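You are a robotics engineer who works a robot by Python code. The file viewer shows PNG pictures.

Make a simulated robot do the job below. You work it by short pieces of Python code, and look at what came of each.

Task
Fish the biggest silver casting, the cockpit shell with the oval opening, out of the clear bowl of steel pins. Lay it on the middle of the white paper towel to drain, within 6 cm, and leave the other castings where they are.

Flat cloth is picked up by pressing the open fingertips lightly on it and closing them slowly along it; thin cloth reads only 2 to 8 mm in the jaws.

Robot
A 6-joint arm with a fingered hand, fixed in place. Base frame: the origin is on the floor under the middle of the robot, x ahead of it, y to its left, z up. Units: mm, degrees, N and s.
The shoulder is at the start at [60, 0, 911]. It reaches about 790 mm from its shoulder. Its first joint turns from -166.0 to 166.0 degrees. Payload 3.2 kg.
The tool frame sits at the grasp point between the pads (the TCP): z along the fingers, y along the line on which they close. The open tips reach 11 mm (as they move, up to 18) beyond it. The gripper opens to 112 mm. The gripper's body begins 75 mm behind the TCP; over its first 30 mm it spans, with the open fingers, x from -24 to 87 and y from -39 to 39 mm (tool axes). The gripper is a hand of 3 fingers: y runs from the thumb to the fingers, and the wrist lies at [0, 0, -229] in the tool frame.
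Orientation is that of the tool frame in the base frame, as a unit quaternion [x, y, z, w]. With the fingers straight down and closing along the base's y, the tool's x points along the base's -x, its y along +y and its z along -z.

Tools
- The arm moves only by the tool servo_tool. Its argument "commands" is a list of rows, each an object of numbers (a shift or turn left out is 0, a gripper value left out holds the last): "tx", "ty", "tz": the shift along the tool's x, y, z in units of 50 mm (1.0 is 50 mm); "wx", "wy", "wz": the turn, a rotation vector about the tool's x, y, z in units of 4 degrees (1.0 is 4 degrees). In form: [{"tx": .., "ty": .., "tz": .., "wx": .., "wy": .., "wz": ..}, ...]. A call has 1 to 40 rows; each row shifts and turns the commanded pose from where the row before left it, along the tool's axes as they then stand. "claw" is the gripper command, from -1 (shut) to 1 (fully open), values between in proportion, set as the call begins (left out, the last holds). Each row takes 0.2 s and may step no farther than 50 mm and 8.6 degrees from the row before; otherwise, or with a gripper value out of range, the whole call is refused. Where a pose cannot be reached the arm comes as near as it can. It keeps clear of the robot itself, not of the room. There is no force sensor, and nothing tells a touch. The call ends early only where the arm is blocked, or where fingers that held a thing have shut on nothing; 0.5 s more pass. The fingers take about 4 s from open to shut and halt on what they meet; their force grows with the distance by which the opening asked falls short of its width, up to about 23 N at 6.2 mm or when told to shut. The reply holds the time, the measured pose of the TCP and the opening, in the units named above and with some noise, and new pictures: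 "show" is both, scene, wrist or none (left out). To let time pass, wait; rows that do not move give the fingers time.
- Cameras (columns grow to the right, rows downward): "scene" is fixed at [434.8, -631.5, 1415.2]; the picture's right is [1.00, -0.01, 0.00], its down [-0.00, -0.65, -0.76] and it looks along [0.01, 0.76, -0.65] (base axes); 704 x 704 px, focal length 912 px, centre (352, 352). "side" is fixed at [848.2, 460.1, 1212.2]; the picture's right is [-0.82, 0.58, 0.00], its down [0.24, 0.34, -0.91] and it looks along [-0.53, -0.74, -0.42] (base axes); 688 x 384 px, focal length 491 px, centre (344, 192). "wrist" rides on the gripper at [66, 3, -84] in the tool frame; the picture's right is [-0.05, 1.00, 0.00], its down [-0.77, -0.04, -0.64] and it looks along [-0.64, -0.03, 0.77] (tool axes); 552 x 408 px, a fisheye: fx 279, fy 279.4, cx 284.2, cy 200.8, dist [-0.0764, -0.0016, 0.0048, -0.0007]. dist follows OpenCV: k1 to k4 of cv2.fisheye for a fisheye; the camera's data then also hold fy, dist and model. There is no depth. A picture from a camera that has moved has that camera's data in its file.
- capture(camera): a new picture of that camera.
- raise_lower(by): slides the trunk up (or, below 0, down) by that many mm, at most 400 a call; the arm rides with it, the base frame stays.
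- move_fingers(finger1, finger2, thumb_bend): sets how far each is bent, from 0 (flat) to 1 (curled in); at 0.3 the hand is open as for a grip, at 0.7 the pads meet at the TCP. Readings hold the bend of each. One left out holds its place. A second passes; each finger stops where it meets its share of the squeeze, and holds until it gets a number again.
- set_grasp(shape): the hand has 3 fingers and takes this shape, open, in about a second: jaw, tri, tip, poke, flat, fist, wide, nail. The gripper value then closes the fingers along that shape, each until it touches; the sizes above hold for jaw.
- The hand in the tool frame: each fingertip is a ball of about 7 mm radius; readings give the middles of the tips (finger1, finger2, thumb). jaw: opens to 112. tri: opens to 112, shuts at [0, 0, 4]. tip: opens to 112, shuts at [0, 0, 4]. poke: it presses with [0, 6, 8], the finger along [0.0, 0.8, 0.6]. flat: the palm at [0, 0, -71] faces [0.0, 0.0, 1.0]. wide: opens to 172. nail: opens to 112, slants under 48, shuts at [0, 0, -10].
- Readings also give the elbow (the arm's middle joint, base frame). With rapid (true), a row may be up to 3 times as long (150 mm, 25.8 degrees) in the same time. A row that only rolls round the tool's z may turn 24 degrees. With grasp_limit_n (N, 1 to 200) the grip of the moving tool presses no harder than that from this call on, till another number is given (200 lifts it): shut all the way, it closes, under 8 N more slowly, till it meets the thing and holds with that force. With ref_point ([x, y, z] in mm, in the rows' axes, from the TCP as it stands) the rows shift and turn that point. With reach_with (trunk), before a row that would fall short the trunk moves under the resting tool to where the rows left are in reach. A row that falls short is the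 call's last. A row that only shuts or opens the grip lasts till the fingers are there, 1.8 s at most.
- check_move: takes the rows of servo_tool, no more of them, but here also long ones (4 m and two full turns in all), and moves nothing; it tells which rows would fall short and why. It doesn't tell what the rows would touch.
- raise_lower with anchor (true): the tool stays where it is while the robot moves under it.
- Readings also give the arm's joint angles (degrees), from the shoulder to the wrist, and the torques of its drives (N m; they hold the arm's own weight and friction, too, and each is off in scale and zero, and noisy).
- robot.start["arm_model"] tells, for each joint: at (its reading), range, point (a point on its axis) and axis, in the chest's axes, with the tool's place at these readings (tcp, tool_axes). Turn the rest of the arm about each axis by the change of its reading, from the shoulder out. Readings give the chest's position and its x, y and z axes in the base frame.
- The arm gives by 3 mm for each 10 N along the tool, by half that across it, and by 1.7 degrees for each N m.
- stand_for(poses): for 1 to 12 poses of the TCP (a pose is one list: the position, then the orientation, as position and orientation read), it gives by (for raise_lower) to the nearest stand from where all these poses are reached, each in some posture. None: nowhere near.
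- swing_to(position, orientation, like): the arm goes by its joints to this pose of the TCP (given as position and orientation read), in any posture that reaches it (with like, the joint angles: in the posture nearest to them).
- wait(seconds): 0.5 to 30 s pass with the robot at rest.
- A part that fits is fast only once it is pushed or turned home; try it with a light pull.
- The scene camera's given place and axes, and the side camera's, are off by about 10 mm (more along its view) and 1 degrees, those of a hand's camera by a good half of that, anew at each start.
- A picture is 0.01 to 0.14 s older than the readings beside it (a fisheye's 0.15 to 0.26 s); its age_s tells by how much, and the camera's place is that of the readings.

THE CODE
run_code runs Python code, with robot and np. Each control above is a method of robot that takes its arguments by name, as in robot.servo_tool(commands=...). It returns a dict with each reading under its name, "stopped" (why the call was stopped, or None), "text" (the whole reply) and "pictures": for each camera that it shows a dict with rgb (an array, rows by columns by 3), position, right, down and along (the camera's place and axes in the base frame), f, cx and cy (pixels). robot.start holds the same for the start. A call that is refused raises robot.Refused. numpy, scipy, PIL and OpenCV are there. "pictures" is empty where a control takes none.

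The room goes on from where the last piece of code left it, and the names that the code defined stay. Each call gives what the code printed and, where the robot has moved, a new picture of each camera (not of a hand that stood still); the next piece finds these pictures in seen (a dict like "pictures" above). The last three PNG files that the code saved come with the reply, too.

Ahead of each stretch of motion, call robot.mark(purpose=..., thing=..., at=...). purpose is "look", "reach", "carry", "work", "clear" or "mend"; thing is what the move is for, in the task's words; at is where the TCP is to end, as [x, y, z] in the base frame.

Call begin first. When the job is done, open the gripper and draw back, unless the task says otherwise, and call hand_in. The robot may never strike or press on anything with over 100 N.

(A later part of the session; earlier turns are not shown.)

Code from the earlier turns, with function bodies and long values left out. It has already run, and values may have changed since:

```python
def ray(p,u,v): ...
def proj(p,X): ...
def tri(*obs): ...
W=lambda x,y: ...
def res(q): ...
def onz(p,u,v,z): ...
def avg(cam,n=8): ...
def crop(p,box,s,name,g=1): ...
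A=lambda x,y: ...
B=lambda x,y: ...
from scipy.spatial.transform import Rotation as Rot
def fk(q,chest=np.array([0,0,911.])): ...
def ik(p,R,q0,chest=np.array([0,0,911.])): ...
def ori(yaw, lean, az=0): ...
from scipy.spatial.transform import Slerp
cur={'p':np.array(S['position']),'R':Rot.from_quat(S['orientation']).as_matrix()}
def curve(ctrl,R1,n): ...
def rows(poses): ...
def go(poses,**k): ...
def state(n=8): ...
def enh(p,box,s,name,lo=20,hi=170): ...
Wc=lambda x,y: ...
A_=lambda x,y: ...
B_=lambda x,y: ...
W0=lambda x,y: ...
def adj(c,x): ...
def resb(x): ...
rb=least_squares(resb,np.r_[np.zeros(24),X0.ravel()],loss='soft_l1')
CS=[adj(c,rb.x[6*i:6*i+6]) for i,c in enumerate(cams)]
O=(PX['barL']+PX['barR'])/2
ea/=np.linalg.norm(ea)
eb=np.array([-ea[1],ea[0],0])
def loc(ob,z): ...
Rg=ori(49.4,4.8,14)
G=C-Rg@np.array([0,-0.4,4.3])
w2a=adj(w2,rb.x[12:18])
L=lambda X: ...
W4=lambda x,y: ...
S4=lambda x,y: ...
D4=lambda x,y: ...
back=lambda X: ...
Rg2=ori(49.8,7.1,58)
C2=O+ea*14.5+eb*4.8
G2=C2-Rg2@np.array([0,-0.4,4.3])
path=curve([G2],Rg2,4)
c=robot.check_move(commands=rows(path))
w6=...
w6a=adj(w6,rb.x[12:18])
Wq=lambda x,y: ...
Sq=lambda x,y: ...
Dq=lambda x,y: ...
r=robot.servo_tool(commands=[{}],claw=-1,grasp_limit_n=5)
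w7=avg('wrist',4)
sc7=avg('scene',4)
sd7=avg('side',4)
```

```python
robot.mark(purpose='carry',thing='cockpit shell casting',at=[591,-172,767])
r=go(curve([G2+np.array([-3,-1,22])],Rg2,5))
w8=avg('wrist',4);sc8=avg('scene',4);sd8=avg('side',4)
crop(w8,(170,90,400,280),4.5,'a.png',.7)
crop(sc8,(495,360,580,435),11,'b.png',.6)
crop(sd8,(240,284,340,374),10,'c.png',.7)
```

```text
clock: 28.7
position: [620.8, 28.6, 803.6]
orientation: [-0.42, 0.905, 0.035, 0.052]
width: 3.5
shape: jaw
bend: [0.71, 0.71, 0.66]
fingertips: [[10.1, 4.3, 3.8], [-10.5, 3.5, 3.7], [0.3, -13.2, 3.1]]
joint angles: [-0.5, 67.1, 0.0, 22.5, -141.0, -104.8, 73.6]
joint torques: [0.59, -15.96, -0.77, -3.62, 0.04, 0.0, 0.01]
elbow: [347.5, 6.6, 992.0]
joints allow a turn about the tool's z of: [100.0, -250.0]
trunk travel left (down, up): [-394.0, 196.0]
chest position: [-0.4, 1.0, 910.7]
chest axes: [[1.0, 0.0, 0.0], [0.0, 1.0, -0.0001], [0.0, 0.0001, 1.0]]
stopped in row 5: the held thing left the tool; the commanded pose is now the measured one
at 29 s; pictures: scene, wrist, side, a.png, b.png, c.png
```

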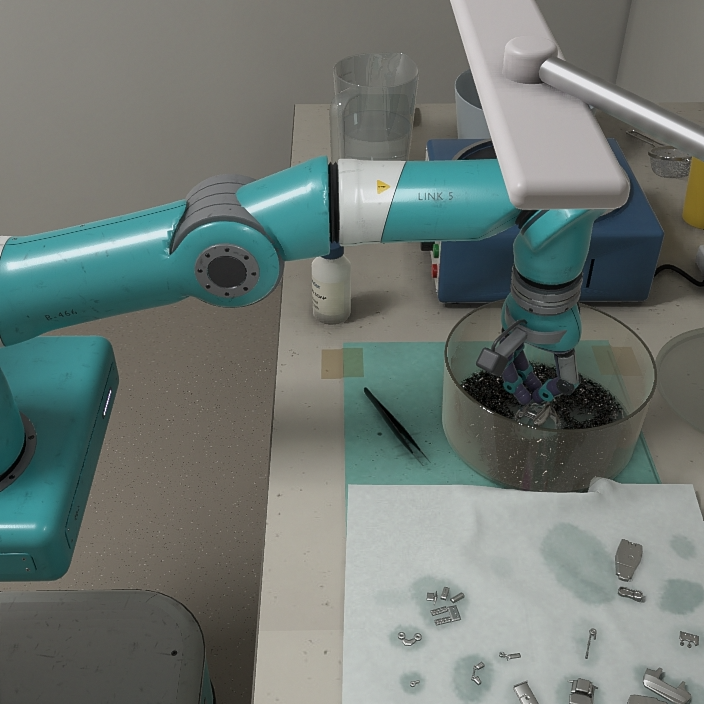

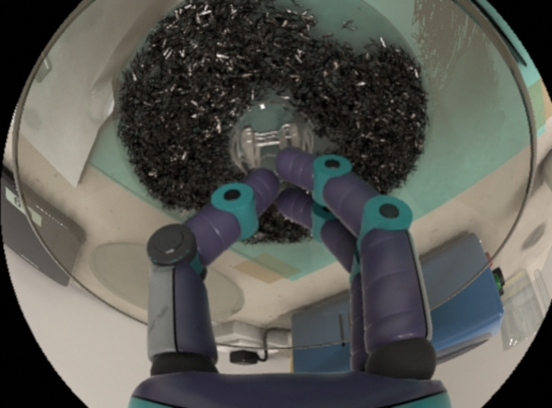

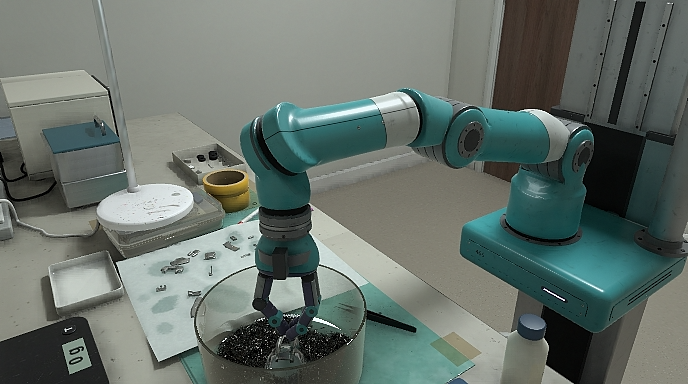

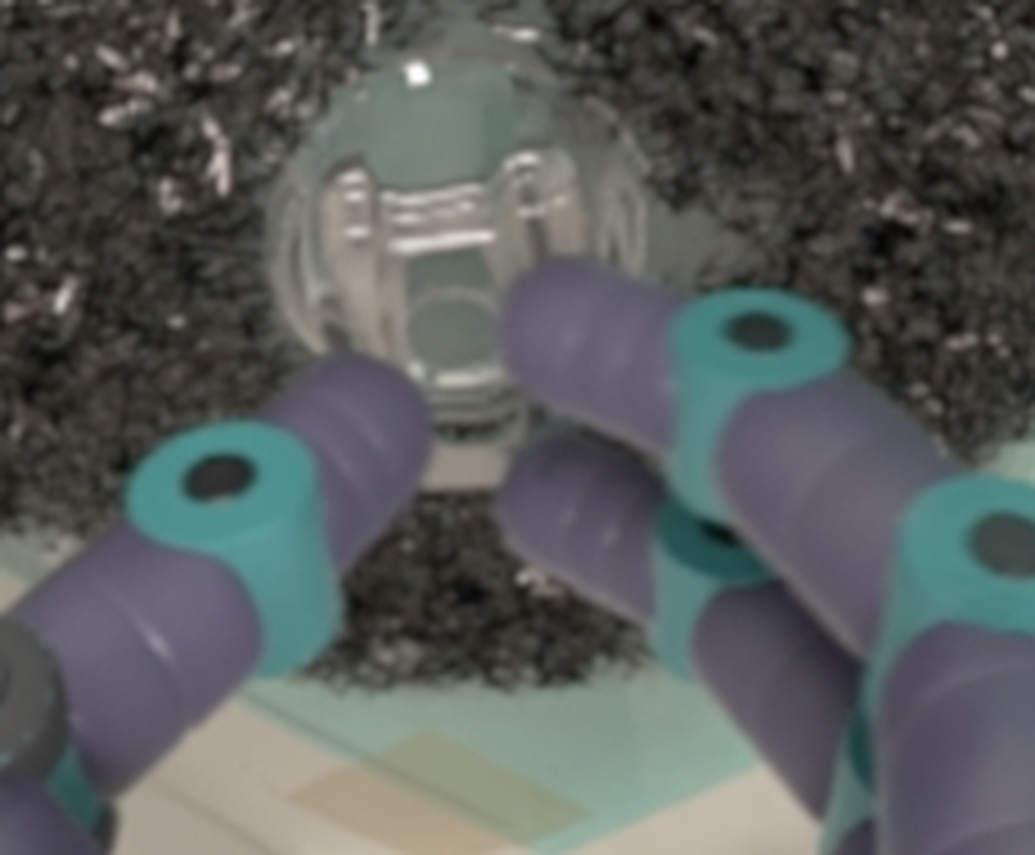

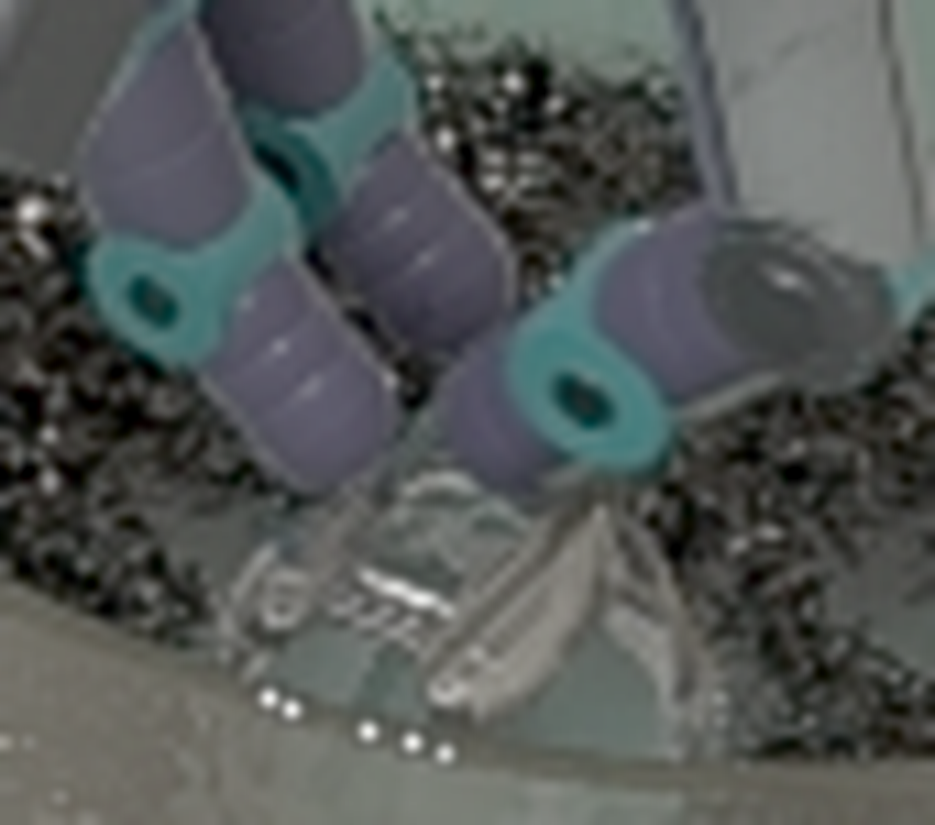

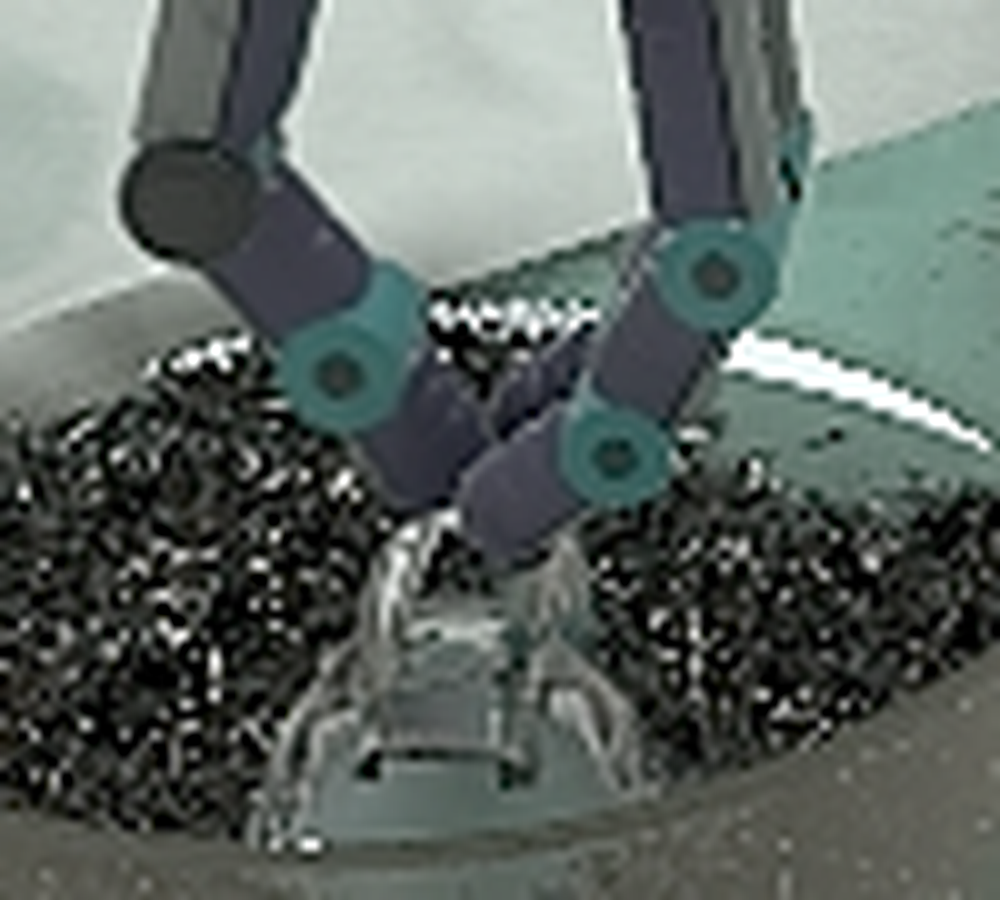

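```python
w8a=adj(w8,rb.x[12:18]);w7a=adj(w7,rb.x[12:18])
def lw(c,x,y,z):return L(onz(c,170+x/4.5,90+y/4.5,z)).round(1)
print('w2',lw(w2a,491,384,784),lw(w2a,392,295,778.5),lw(w2a,597,293,778.5),lw(w2a,507,650,779.7))
print('w6',lw(w6a,495,360,784),lw(w6a,394,274,778.5),lw(w6a,598,270,778.5),lw(w6a,503,619,779.7))
print('w7',lw(w7a,443,368,784),lw(w7a,340,287,778.5),lw(w7a,542,273,778.5),lw(w7a,478,618,779.7))
print('w8',lw(w8a,442,243,784),lw(w8a,353,178,778.5),lw(w8a,525,160,778.5),lw(w8a,475,487,779.7))
print('outline w6 -y',[lw(w6a,x,y,775.6)[:2].tolist() for x,y in[(370,255),(350,290),(347,330),(352,380),(368,430),(392,480),(410,530)]])
print('outline w6 +y',[lw(w6a,x,y,775.6)[:2].tolist() for x,y in[(625,250),(645,290),(650,330),(648,380),(637,430),(620,480),(617,530)]])
print('outline w8 -y',[lw(w8a,x,y,775.6)[:2].tolist() for x,y in[(335,170),(321,200),(322,250),(335,300),(358,345)]])
print('outline w8 +y',[lw(w8a,x,y,775.6)[:2].tolist() for x,y in[(560,150),(578,180),(586,220),(586,250)]])
print(fk(r['joint angles'],np.array(r['chest position']))[0],r['position'])
for p_,t_ in((2.4,-.6),(3,-.5),(3.5,-.5)):
    az=52+np.degrees(np.arctan2(-t_,p_));R3=ori(52,np.hypot(p_,t_),az)
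    print(p_,t_,ik(np.array([623.5,24,780]),R3,r['joint angles'],np.array([-.4,1,1001])))
crop(w8,(215,90,335,210),8,'a.png',.65)
```

```text
w2 [1.00e-01 5.00e-01 7.84e+02] [ -5.1  -7.7 778.5] [ -5.    9.1 778.5] [ 3.900e+01 -3.000e-01  7.797e+02]
w6 [  1.6   3.9 784. ] [ -3.5  -4.1 778.5] [ -3.   12.6 778.5] [ 40.6   3.  779.7]
w7 [ 3.00e+00 -4.00e-01  7.84e+02] [ -1.8  -8.8 778.5] [ -2.2   8.1 778.5] [4.170e+01 4.000e-01 7.797e+02]
w8 [  1.8   1.3 784. ] [ -2.8  -7.2 778.5] [ -3.9   9.5 778.5] [ 39.8   2.4 779.7]
outline w6 -y [[-3.5, -6.2], [-0.0, -8.3], [4.4, -9.1], [10.2, -9.4], [16.5, -8.6], [23.3, -7.1], [30.6, -6.0]]
outline w6 +y [[-2.9, 15.1], [1.4, 16.9], [5.8, 17.5], [11.7, 17.5], [17.9, 16.7], [24.6, 15.2], [31.9, 15.1]]
outline w8 -y [[-2.2, -9.4], [1.3, -11.2], [7.6, -11.9], [14.3, -11.3], [20.7, -9.5]]
outline w8 +y [[-3.1, 13.1], [0.5, 14.8], [5.4, 15.6], [9.2, 15.6]]
[620.94484711  29.67683816 803.26504475] [620.8, 28.6, 803.6]
2.4 -0.6 (array([  -1.43717515,   79.56438487,    0.        ,   20.59134002,
       -149.40439221,  -94.25862777,   67.32842845]), np.float64(2.1704084018542046e-13))
3 -0.5 (array([  -1.27361946,   77.34207924,    0.        ,   25.34649357,
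       -150.55089857,  -90.38160475,   65.36478467]), np.float64(3.6556932288021997e-13))
3.5 -0.5 (array([  -1.11499519,   76.24667614,    0.        ,   27.70324808,
       -150.92419085,  -88.36801351,   64.23118474]), np.float64(2.292396668734556e-12))
at 29 s; pictures: a.png
```

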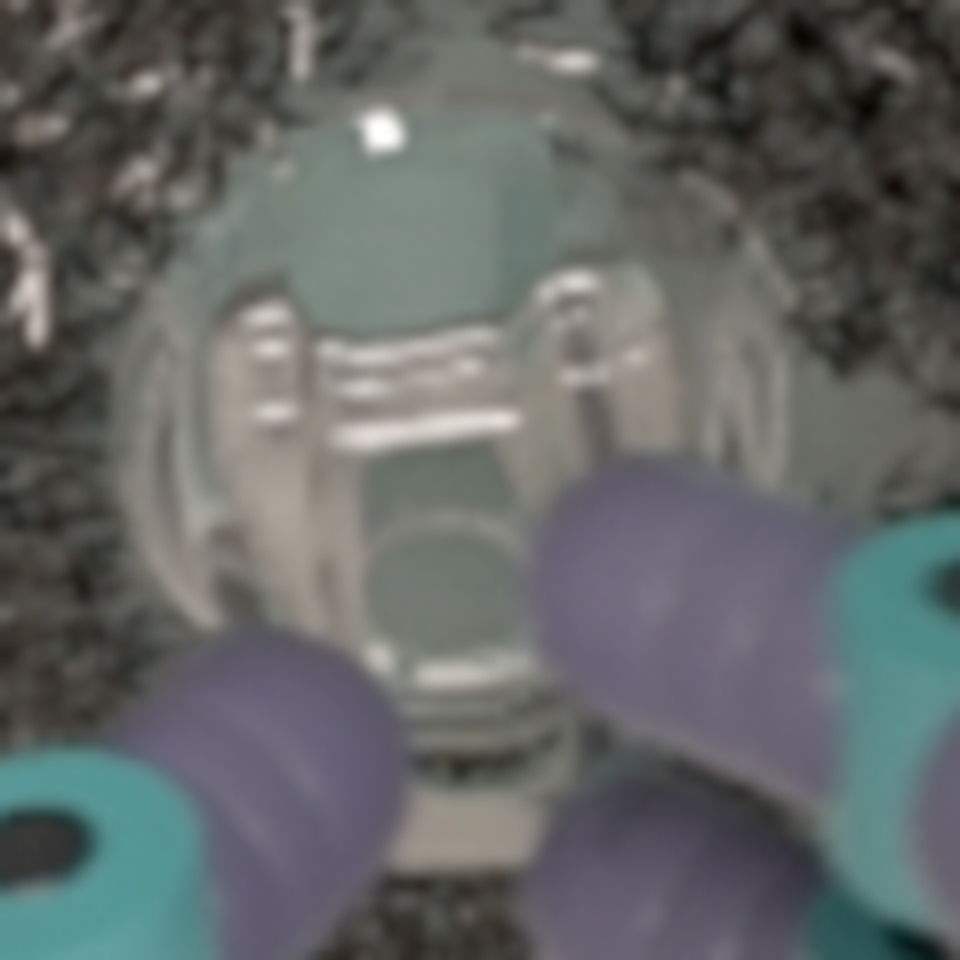

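```python
p_,t_=2.8,-.5
R3=ori(51.5,np.hypot(p_,t_),51.5+np.degrees(np.arctan2(-t_,p_)))
C3=O+ea*11+eb*1.8;C3[2]=775.6
G3=C3-R3@np.array([0,-0.4,4.3]);print(G3)
robot.mark(purpose='mend',thing='cockpit shell casting',at=G3.round(1).tolist())
r=robot.raise_lower(by=90,anchor=True);print(r['text'])
cur['p']=np.array(r['position']);cur['R']=Rot.from_quat(r['orientation']).as_matrix()
sl=Slerp([0,1],Rot.from_matrix([cur['R'],R3]));ss=lambda t:(lambda u:u*u*(3-2*u))(np.clip(t,0,1))
path=[]
for i in range(1,15):
    p=cur['p']+(G3-cur['p'])*np.array([ss(i/11),ss(i/11),ss((i-6)/8)]);path.append((p,sl(ss(i/11)).as_matrix()))
c=robot.check_move(commands=rows(path));print(c['text'])
```

```text
[623.87917445  25.4404148  779.89819195]
clock: 31.1
position: [621.3, 29.5, 804.0]
orientation: [-0.42, 0.906, 0.034, 0.051]
width: 0.1
shape: jaw
bend: [0.72, 0.72, 0.71]
fingertips: [[9.5, 2.1, 4.8], [-10.2, 1.7, 3.9], [-0.2, -6.4, 2.8]]
joint angles: [-0.5, 68.4, 0.0, 39.4, -150.3, -81.2, 61.8]
joint torques: [0.71, -17.03, -0.82, -3.34, 0.06, -0.08, 0.02]
elbow: [347.0, 5.4, 1078.2]
trunk travel left (down, up): [-484.0, 106.0]
chest position: [0.5, 0.7, 999.9]
chest axes: [[1.0, 0.0, 0.0], [0.0, 1.0, -0.0001], [0.0, 0.0001, 1.0]]
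every row is in reach
fingertips at the last pose, as now bent (base frame): [[616.0, 19.0, 775.0], [629.0, 34.0, 776.0], [629.0, 22.0, 777.0]]
at 31 s; pictures: scene, wrist, side
```

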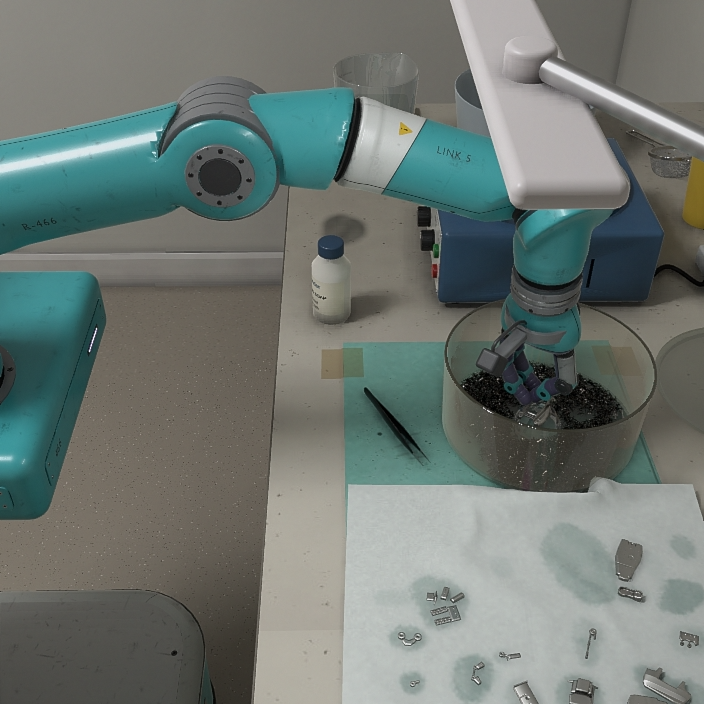

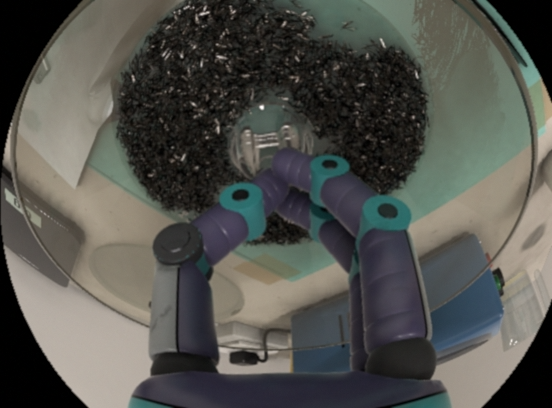

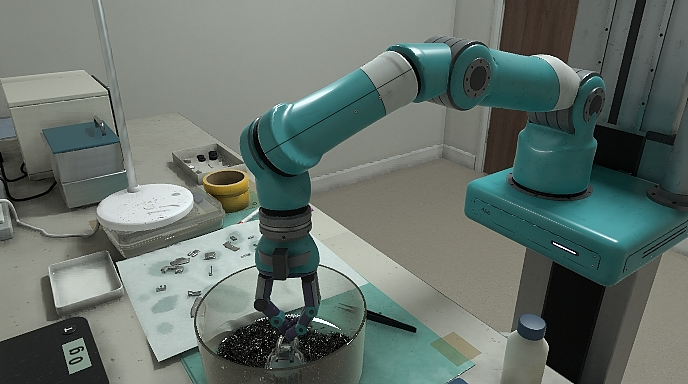

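```python
r=go(path,claw=-0.34,grasp_limit_n=10)
w9=avg('wrist',4);sc9=avg('scene',4);sd9=avg('side',4)
crop(w9,(170,90,400,280),4.5,'a.png',.7)
crop(sc9,(495,380,580,445),12,'b.png',.6)
crop(sd9,(240,294,340,384),10,'c.png',.7)
```

```text
clock: 37.4
position: [624.1, 24.8, 778.8]
orientation: [-0.433, 0.901, 0.016, 0.021]
width: 35.7
shape: jaw
bend: [0.57, 0.57, 0.58]
fingertips: [[9.6, 25.3, 3.2], [-10.2, 25.6, 3.8], [-0.2, -25.8, 4.3]]
joint angles: [-1.5, 77.2, 0.0, 25.6, -150.5, -90.3, 66.2]
joint torques: [0.66, -16.88, -0.87, -3.36, -0.03, 0.01, -0.02]
elbow: [353.8, 6.2, 1032.9]
joints allow a turn about the tool's z of: [100.0, -240.0]
trunk travel left (down, up): [-484.0, 106.0]
chest position: [0.5, 0.6, 999.9]
chest axes: [[1.0, 0.0, 0.0], [0.0, 1.0, -0.0001], [0.0, 0.0001, 1.0]]
at 38 s; pictures: scene, wrist, side, a.png, b.png, c.png
```

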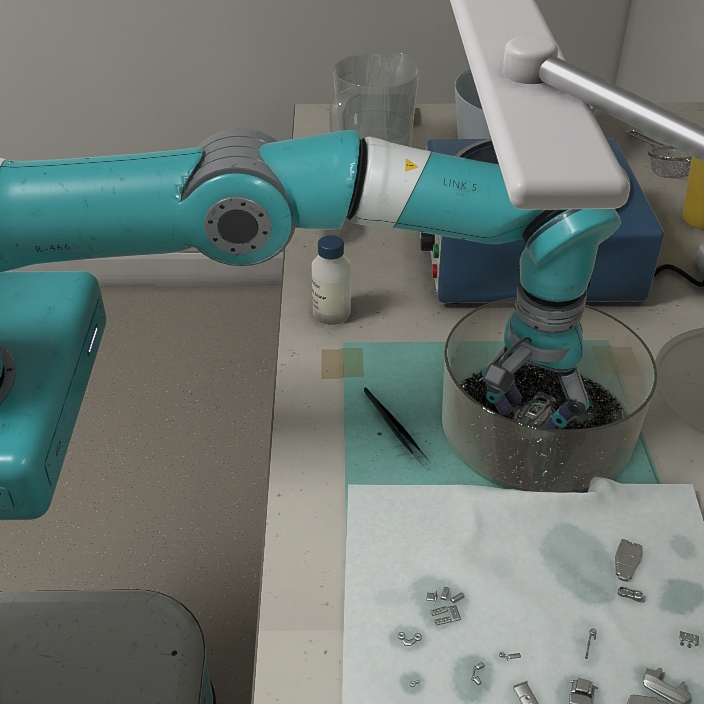

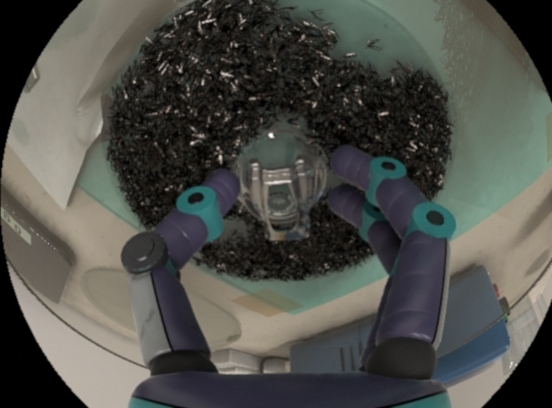

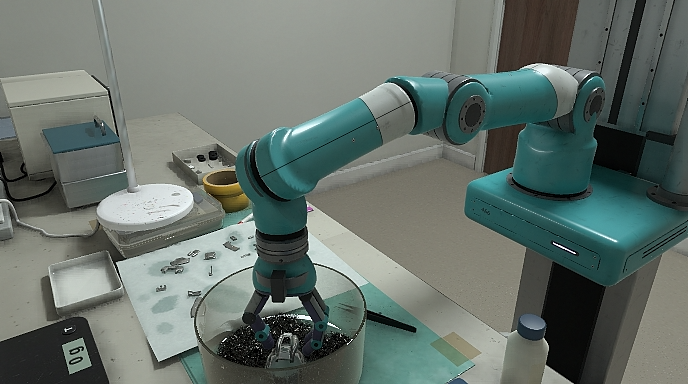

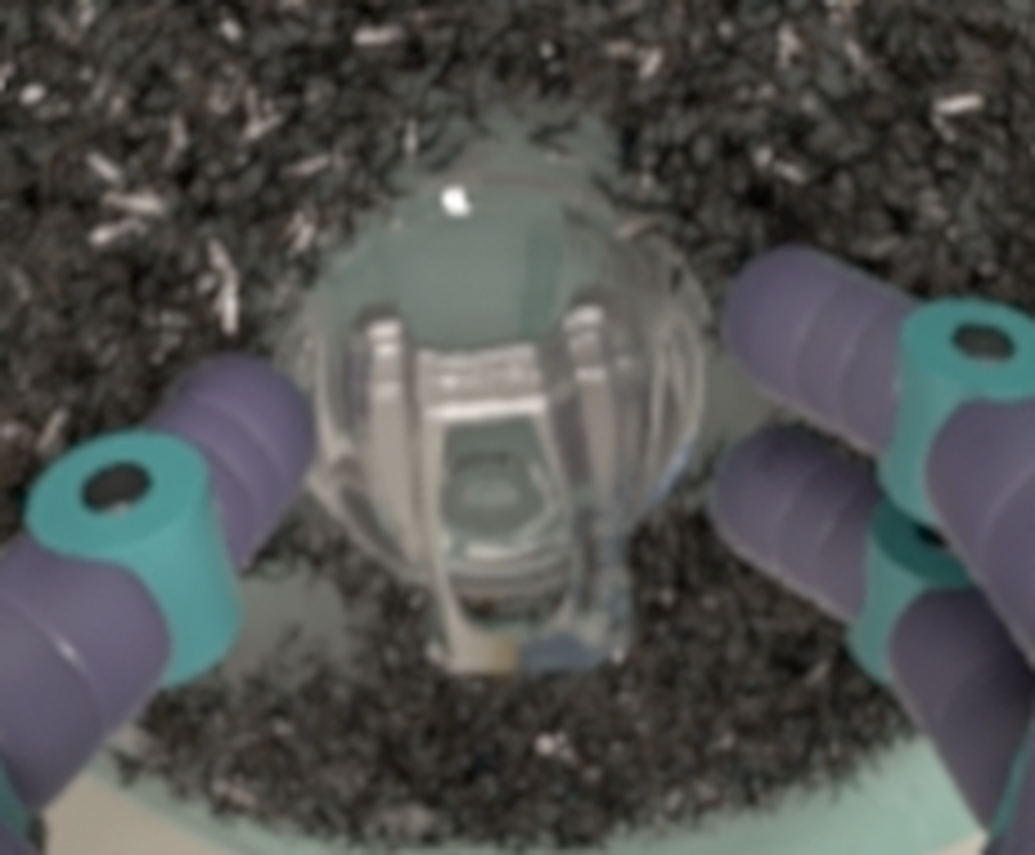

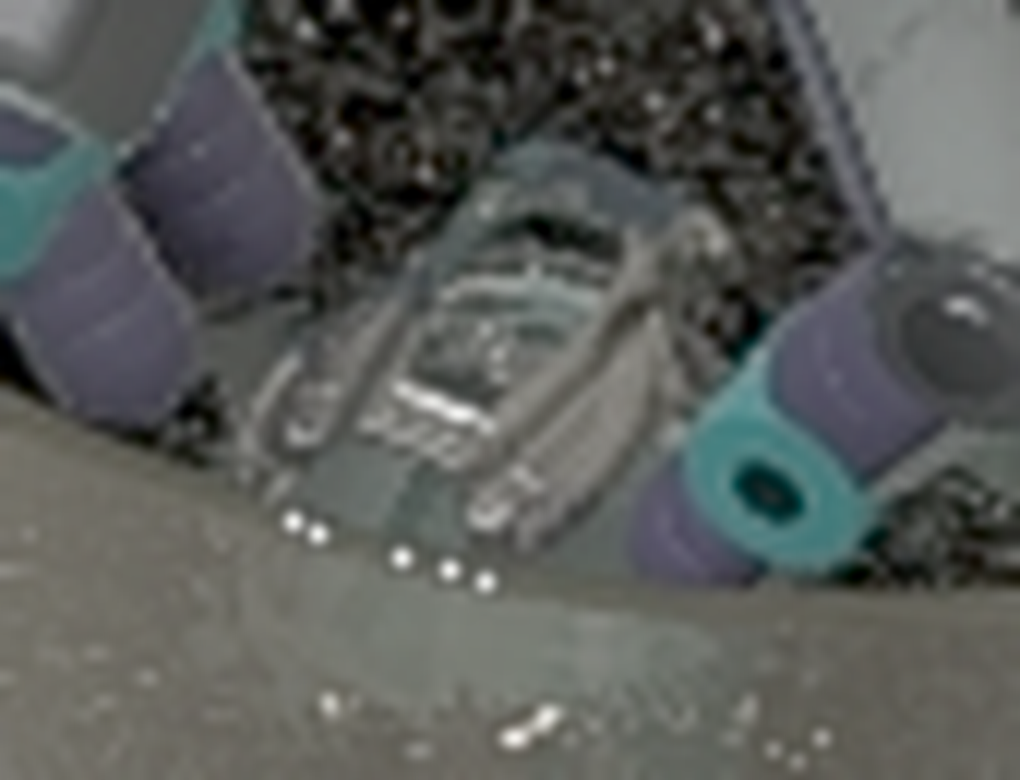

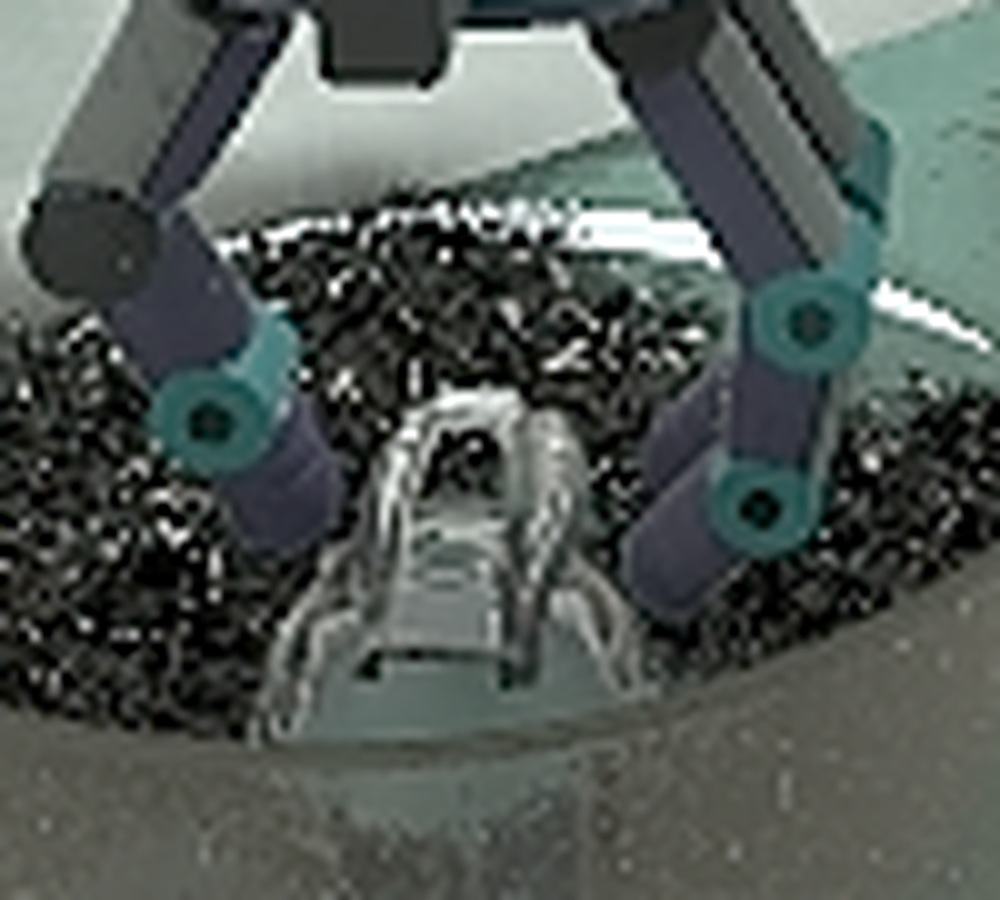

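```python
w9a=adj(w9,rb.x[12:18])
Wq=lambda x,y:(w9a,170+x/4.5,90+y/4.5)
for n,(t,e) in {'f1':tri(Wq(787,313),Sq(122,352),Dq(690,465)),'f2':tri(Wq(775,489),Sq(238,215),Dq(672,570)),'th':tri(Wq(252,422),Sq(703,535),Dq(292,503))}.items():print(n,L(t).round(1),e)
# distal joint pivots, same features in the three tries
for nm,wc,a,b in(('try1',w2a,(79,490),(500+740/12,380+485/12)),('try2',w6a,(89,490),(495+783/12,380+452/12)),('now',w9a,(116,486),(495+768/12,380+490/12))):
    Rt=np.array([wc['right'],wc['down'],wc['along']]);print(nm,L(wc['position']).round(1))
print(lw(w9a,486,408,784),lw(w9a,385,328,778.5),lw(w9a,585,315,778.5),lw(w9a,520,672,779.7))
for nm,q,ch in(('try1',[-2.2,65.75,0,30.45,-150.4,-94.5,71.1],[-.4,1,910.7]),('try2',[-.6,67.6,0,26.3,-143.6,-99,70.6],[-.4,1,910.7]),('now',r['joint angles'],r['chest position'])):
    t,R,_=fk(q,np.array(ch));print(nm,t.round(1),[L(t+R@np.array(v)).round(1).tolist() for v in([10,19,4],[-10,18,4],[0,-20,3])])
```

```text
f1 [ -0.9  26.8 773.4] [0.7, 0.7, 0.1]
f2 [ 19.   27.9 774.4] [0.5, 0.5, 0.1]
th [ 10.8 -22.2 773.7] [1.0, 1.1, 0.4]
try1 [-62.9   8.8 863.4]
try2 [-63.6   5.8 861.3]
now [-62.8   1.4 864. ]
[ 4.00e-01 -2.00e-01  7.84e+02] [ -3.8  -8.6 778.5] [ -4.9   8.  778.5] [ 39.1   2.5 779.7]
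try1 [625.2  27.3 778.9] [[3.4, 21.2, 773.3], [23.3, 20.2, 774.7], [13.2, -17.7, 776.8]]
try2 [623.5  30.7 781.1] [[5.0, 24.9, 776.3], [24.8, 24.0, 778.7], [15.1, -14.1, 777.8]]
now [624.   26.1 779.1] [[0.9, 21.2, 774.8], [20.9, 20.9, 775.9], [12.2, -17.4, 775.9]]
at 38 s; pictures: none, as the robot has not moved
```

```python
R4=ori(52.3,np.hypot(p_,t_),52.3+np.degrees(np.arctan2(-t_,p_)))
G4=G3+np.array([0,0,.6])-eb*1.3
rw=rows([(G4,R4)])+[{}]*5
r=robot.servo_tool(commands=rw,claw=-1,grasp_limit_n=4);cur['p'],cur['R']=G4,R4;print(r['text'])
w10=avg('wrist',4);sc10=avg('scene',4);sd10=avg('side',4)
crop(w10,(170,90,400,280),4.5,'a.png',.7)
crop(sc10,(495,380,580,445),12,'b.png',.6)
crop(sd10,(240,294,340,384),10,'c.png',.7)
```

```text
clock: 38.9
position: [624.3, 24.6, 779.5]
orientation: [-0.441, 0.897, 0.016, 0.022]
width: 22.3
shape: jaw
bend: [0.61, 0.61, 0.63]
fingertips: [[9.7, 19.3, 5.1], [-10.5, 19.1, 4.2], [-0.1, -18.2, 4.5]]
joint angles: [-1.4, 78.2, 0.0, 23.1, -149.7, -92.2, 66.0]
joint torques: [0.56, -16.29, -0.79, -3.3, 0.07, -0.08, 0.0]
elbow: [356.4, 7.2, 1026.0]
joints allow a turn about the tool's z of: [100.0, -240.0]
trunk travel left (down, up): [-484.0, 106.0]
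chest position: [0.5, 0.6, 1000.0]
chest axes: [[1.0, 0.0, 0.0], [0.0, 1.0, -0.0001], [0.0, 0.0001, 1.0]]
at 39 s; pictures: scene, wrist, side, a.png, b.png, c.png
```

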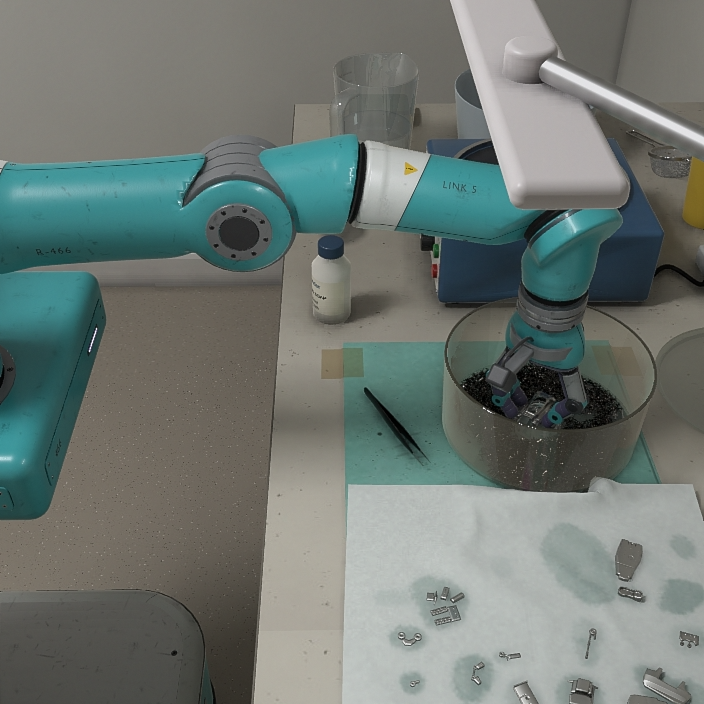

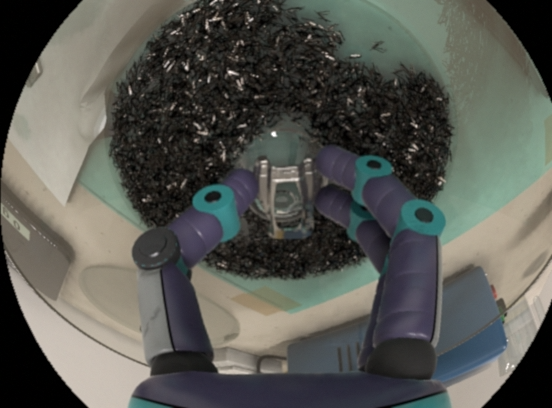

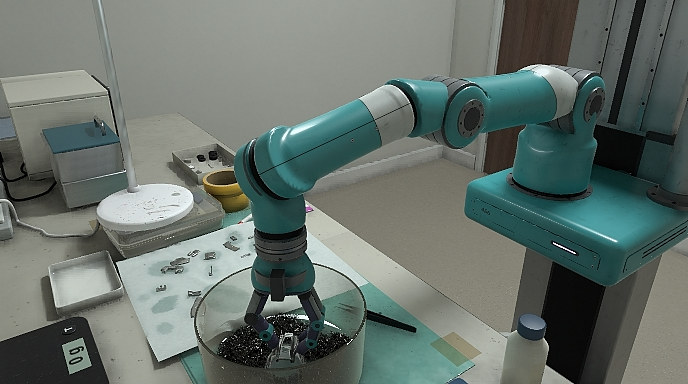

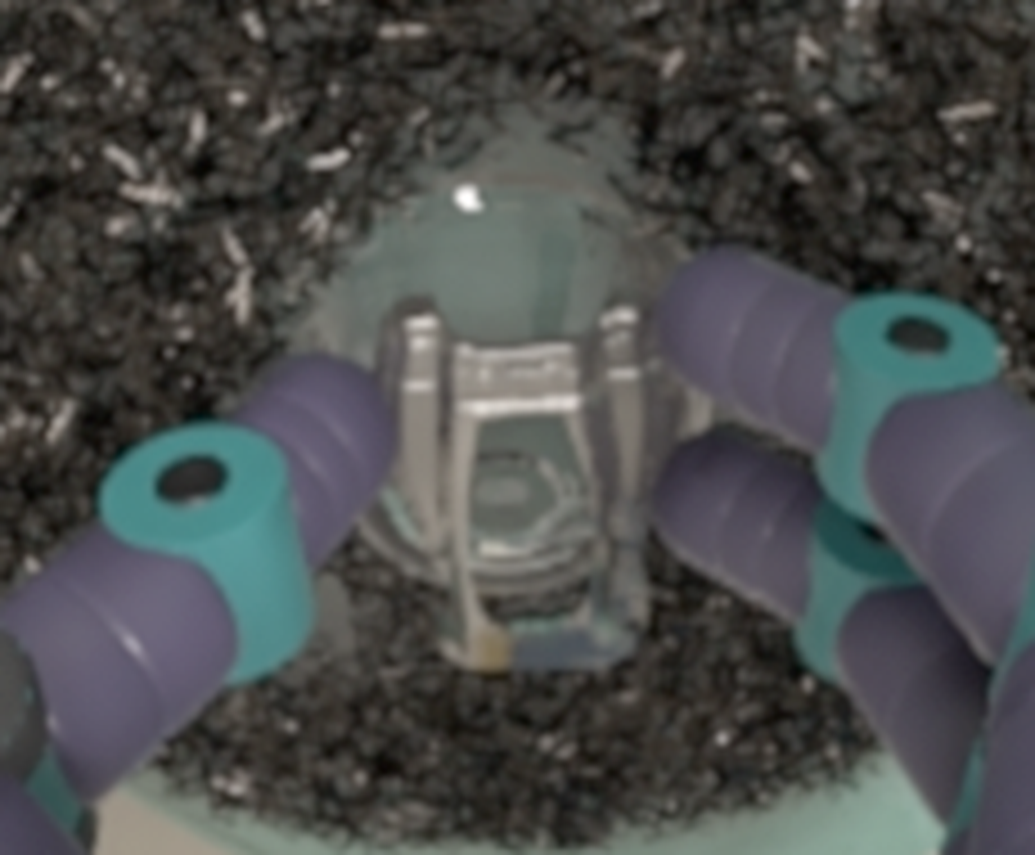

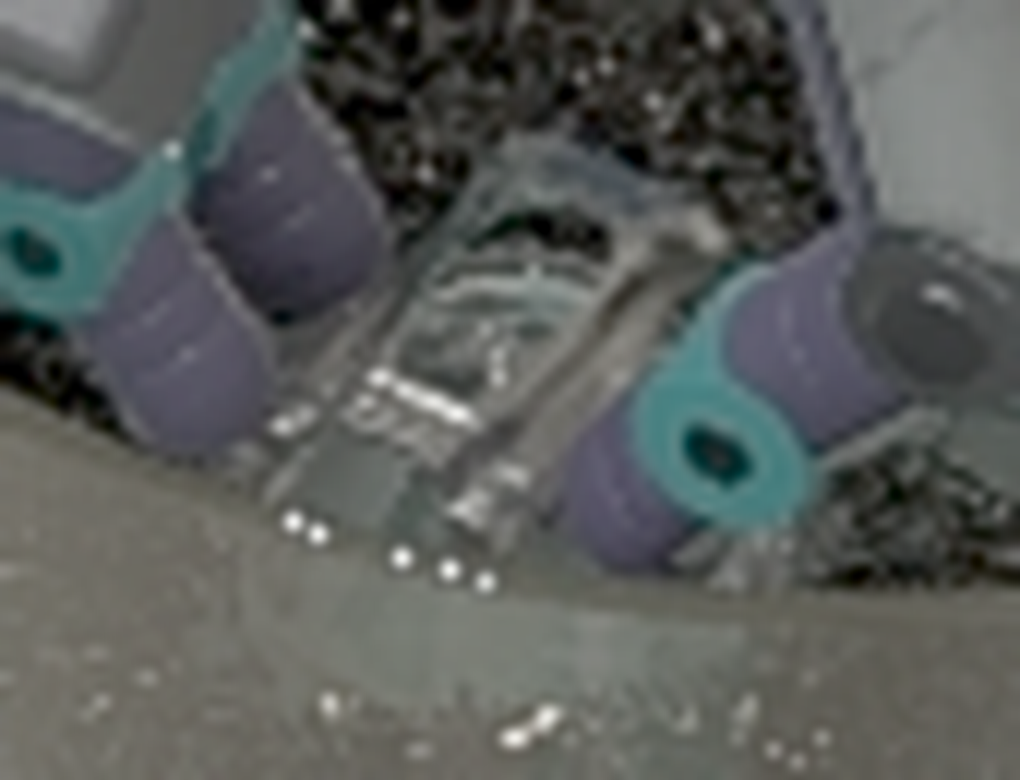

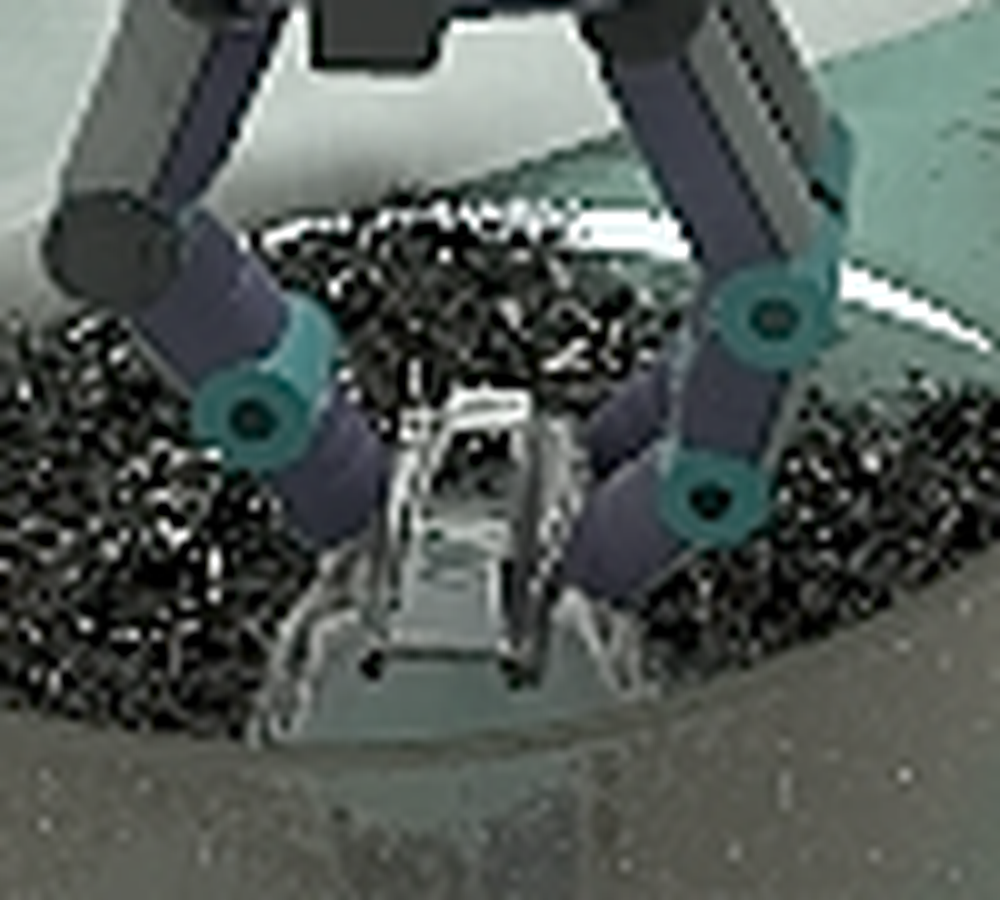

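```python
robot.mark(purpose='carry',thing='cockpit shell casting',at=[591,-172,767])
r=go(curve([G4+np.array([-3,-1,20])],R4,6))
w11=avg('wrist',4);sc11=avg('scene',4);sd11=avg('side',4)
crop(w11,(170,90,400,280),4.5,'a.png',.7)
crop(sc11,(495,360,580,435),11,'b.png',.6)
crop(sd11,(240,284,340,374),10,'c.png',.7)
```

```text
clock: 40.8
position: [621.7, 24.3, 800.1]
orientation: [-0.441, 0.897, 0.016, 0.022]
width: 3.4
shape: jaw
bend: [0.68, 0.68, 0.69]
fingertips: [[9.5, 10.3, 4.9], [-10.6, 10.0, 4.0], [0.0, -8.9, 3.4]]
joint angles: [-1.3, 74.0, 0.0, 28.0, -150.0, -91.4, 65.5]
joint torques: [1.25, -16.29, -0.8, -3.58, 0.08, -0.07, 0.04]
elbow: [353.2, 6.2, 1046.2]
joints allow a turn about the tool's z of: [100.0, -230.0]
trunk travel left (down, up): [-483.0, 107.0]
chest position: [0.5, 0.7, 999.9]
chest axes: [[1.0, 0.0, 0.0], [0.0, 1.0, -0.0001], [0.0, 0.0001, 1.0]]
stopped in row 6: the held thing left the tool; the commanded pose is now the measured one
at 41 s; pictures: scene, wrist, side, a.png, b.png, c.png
```

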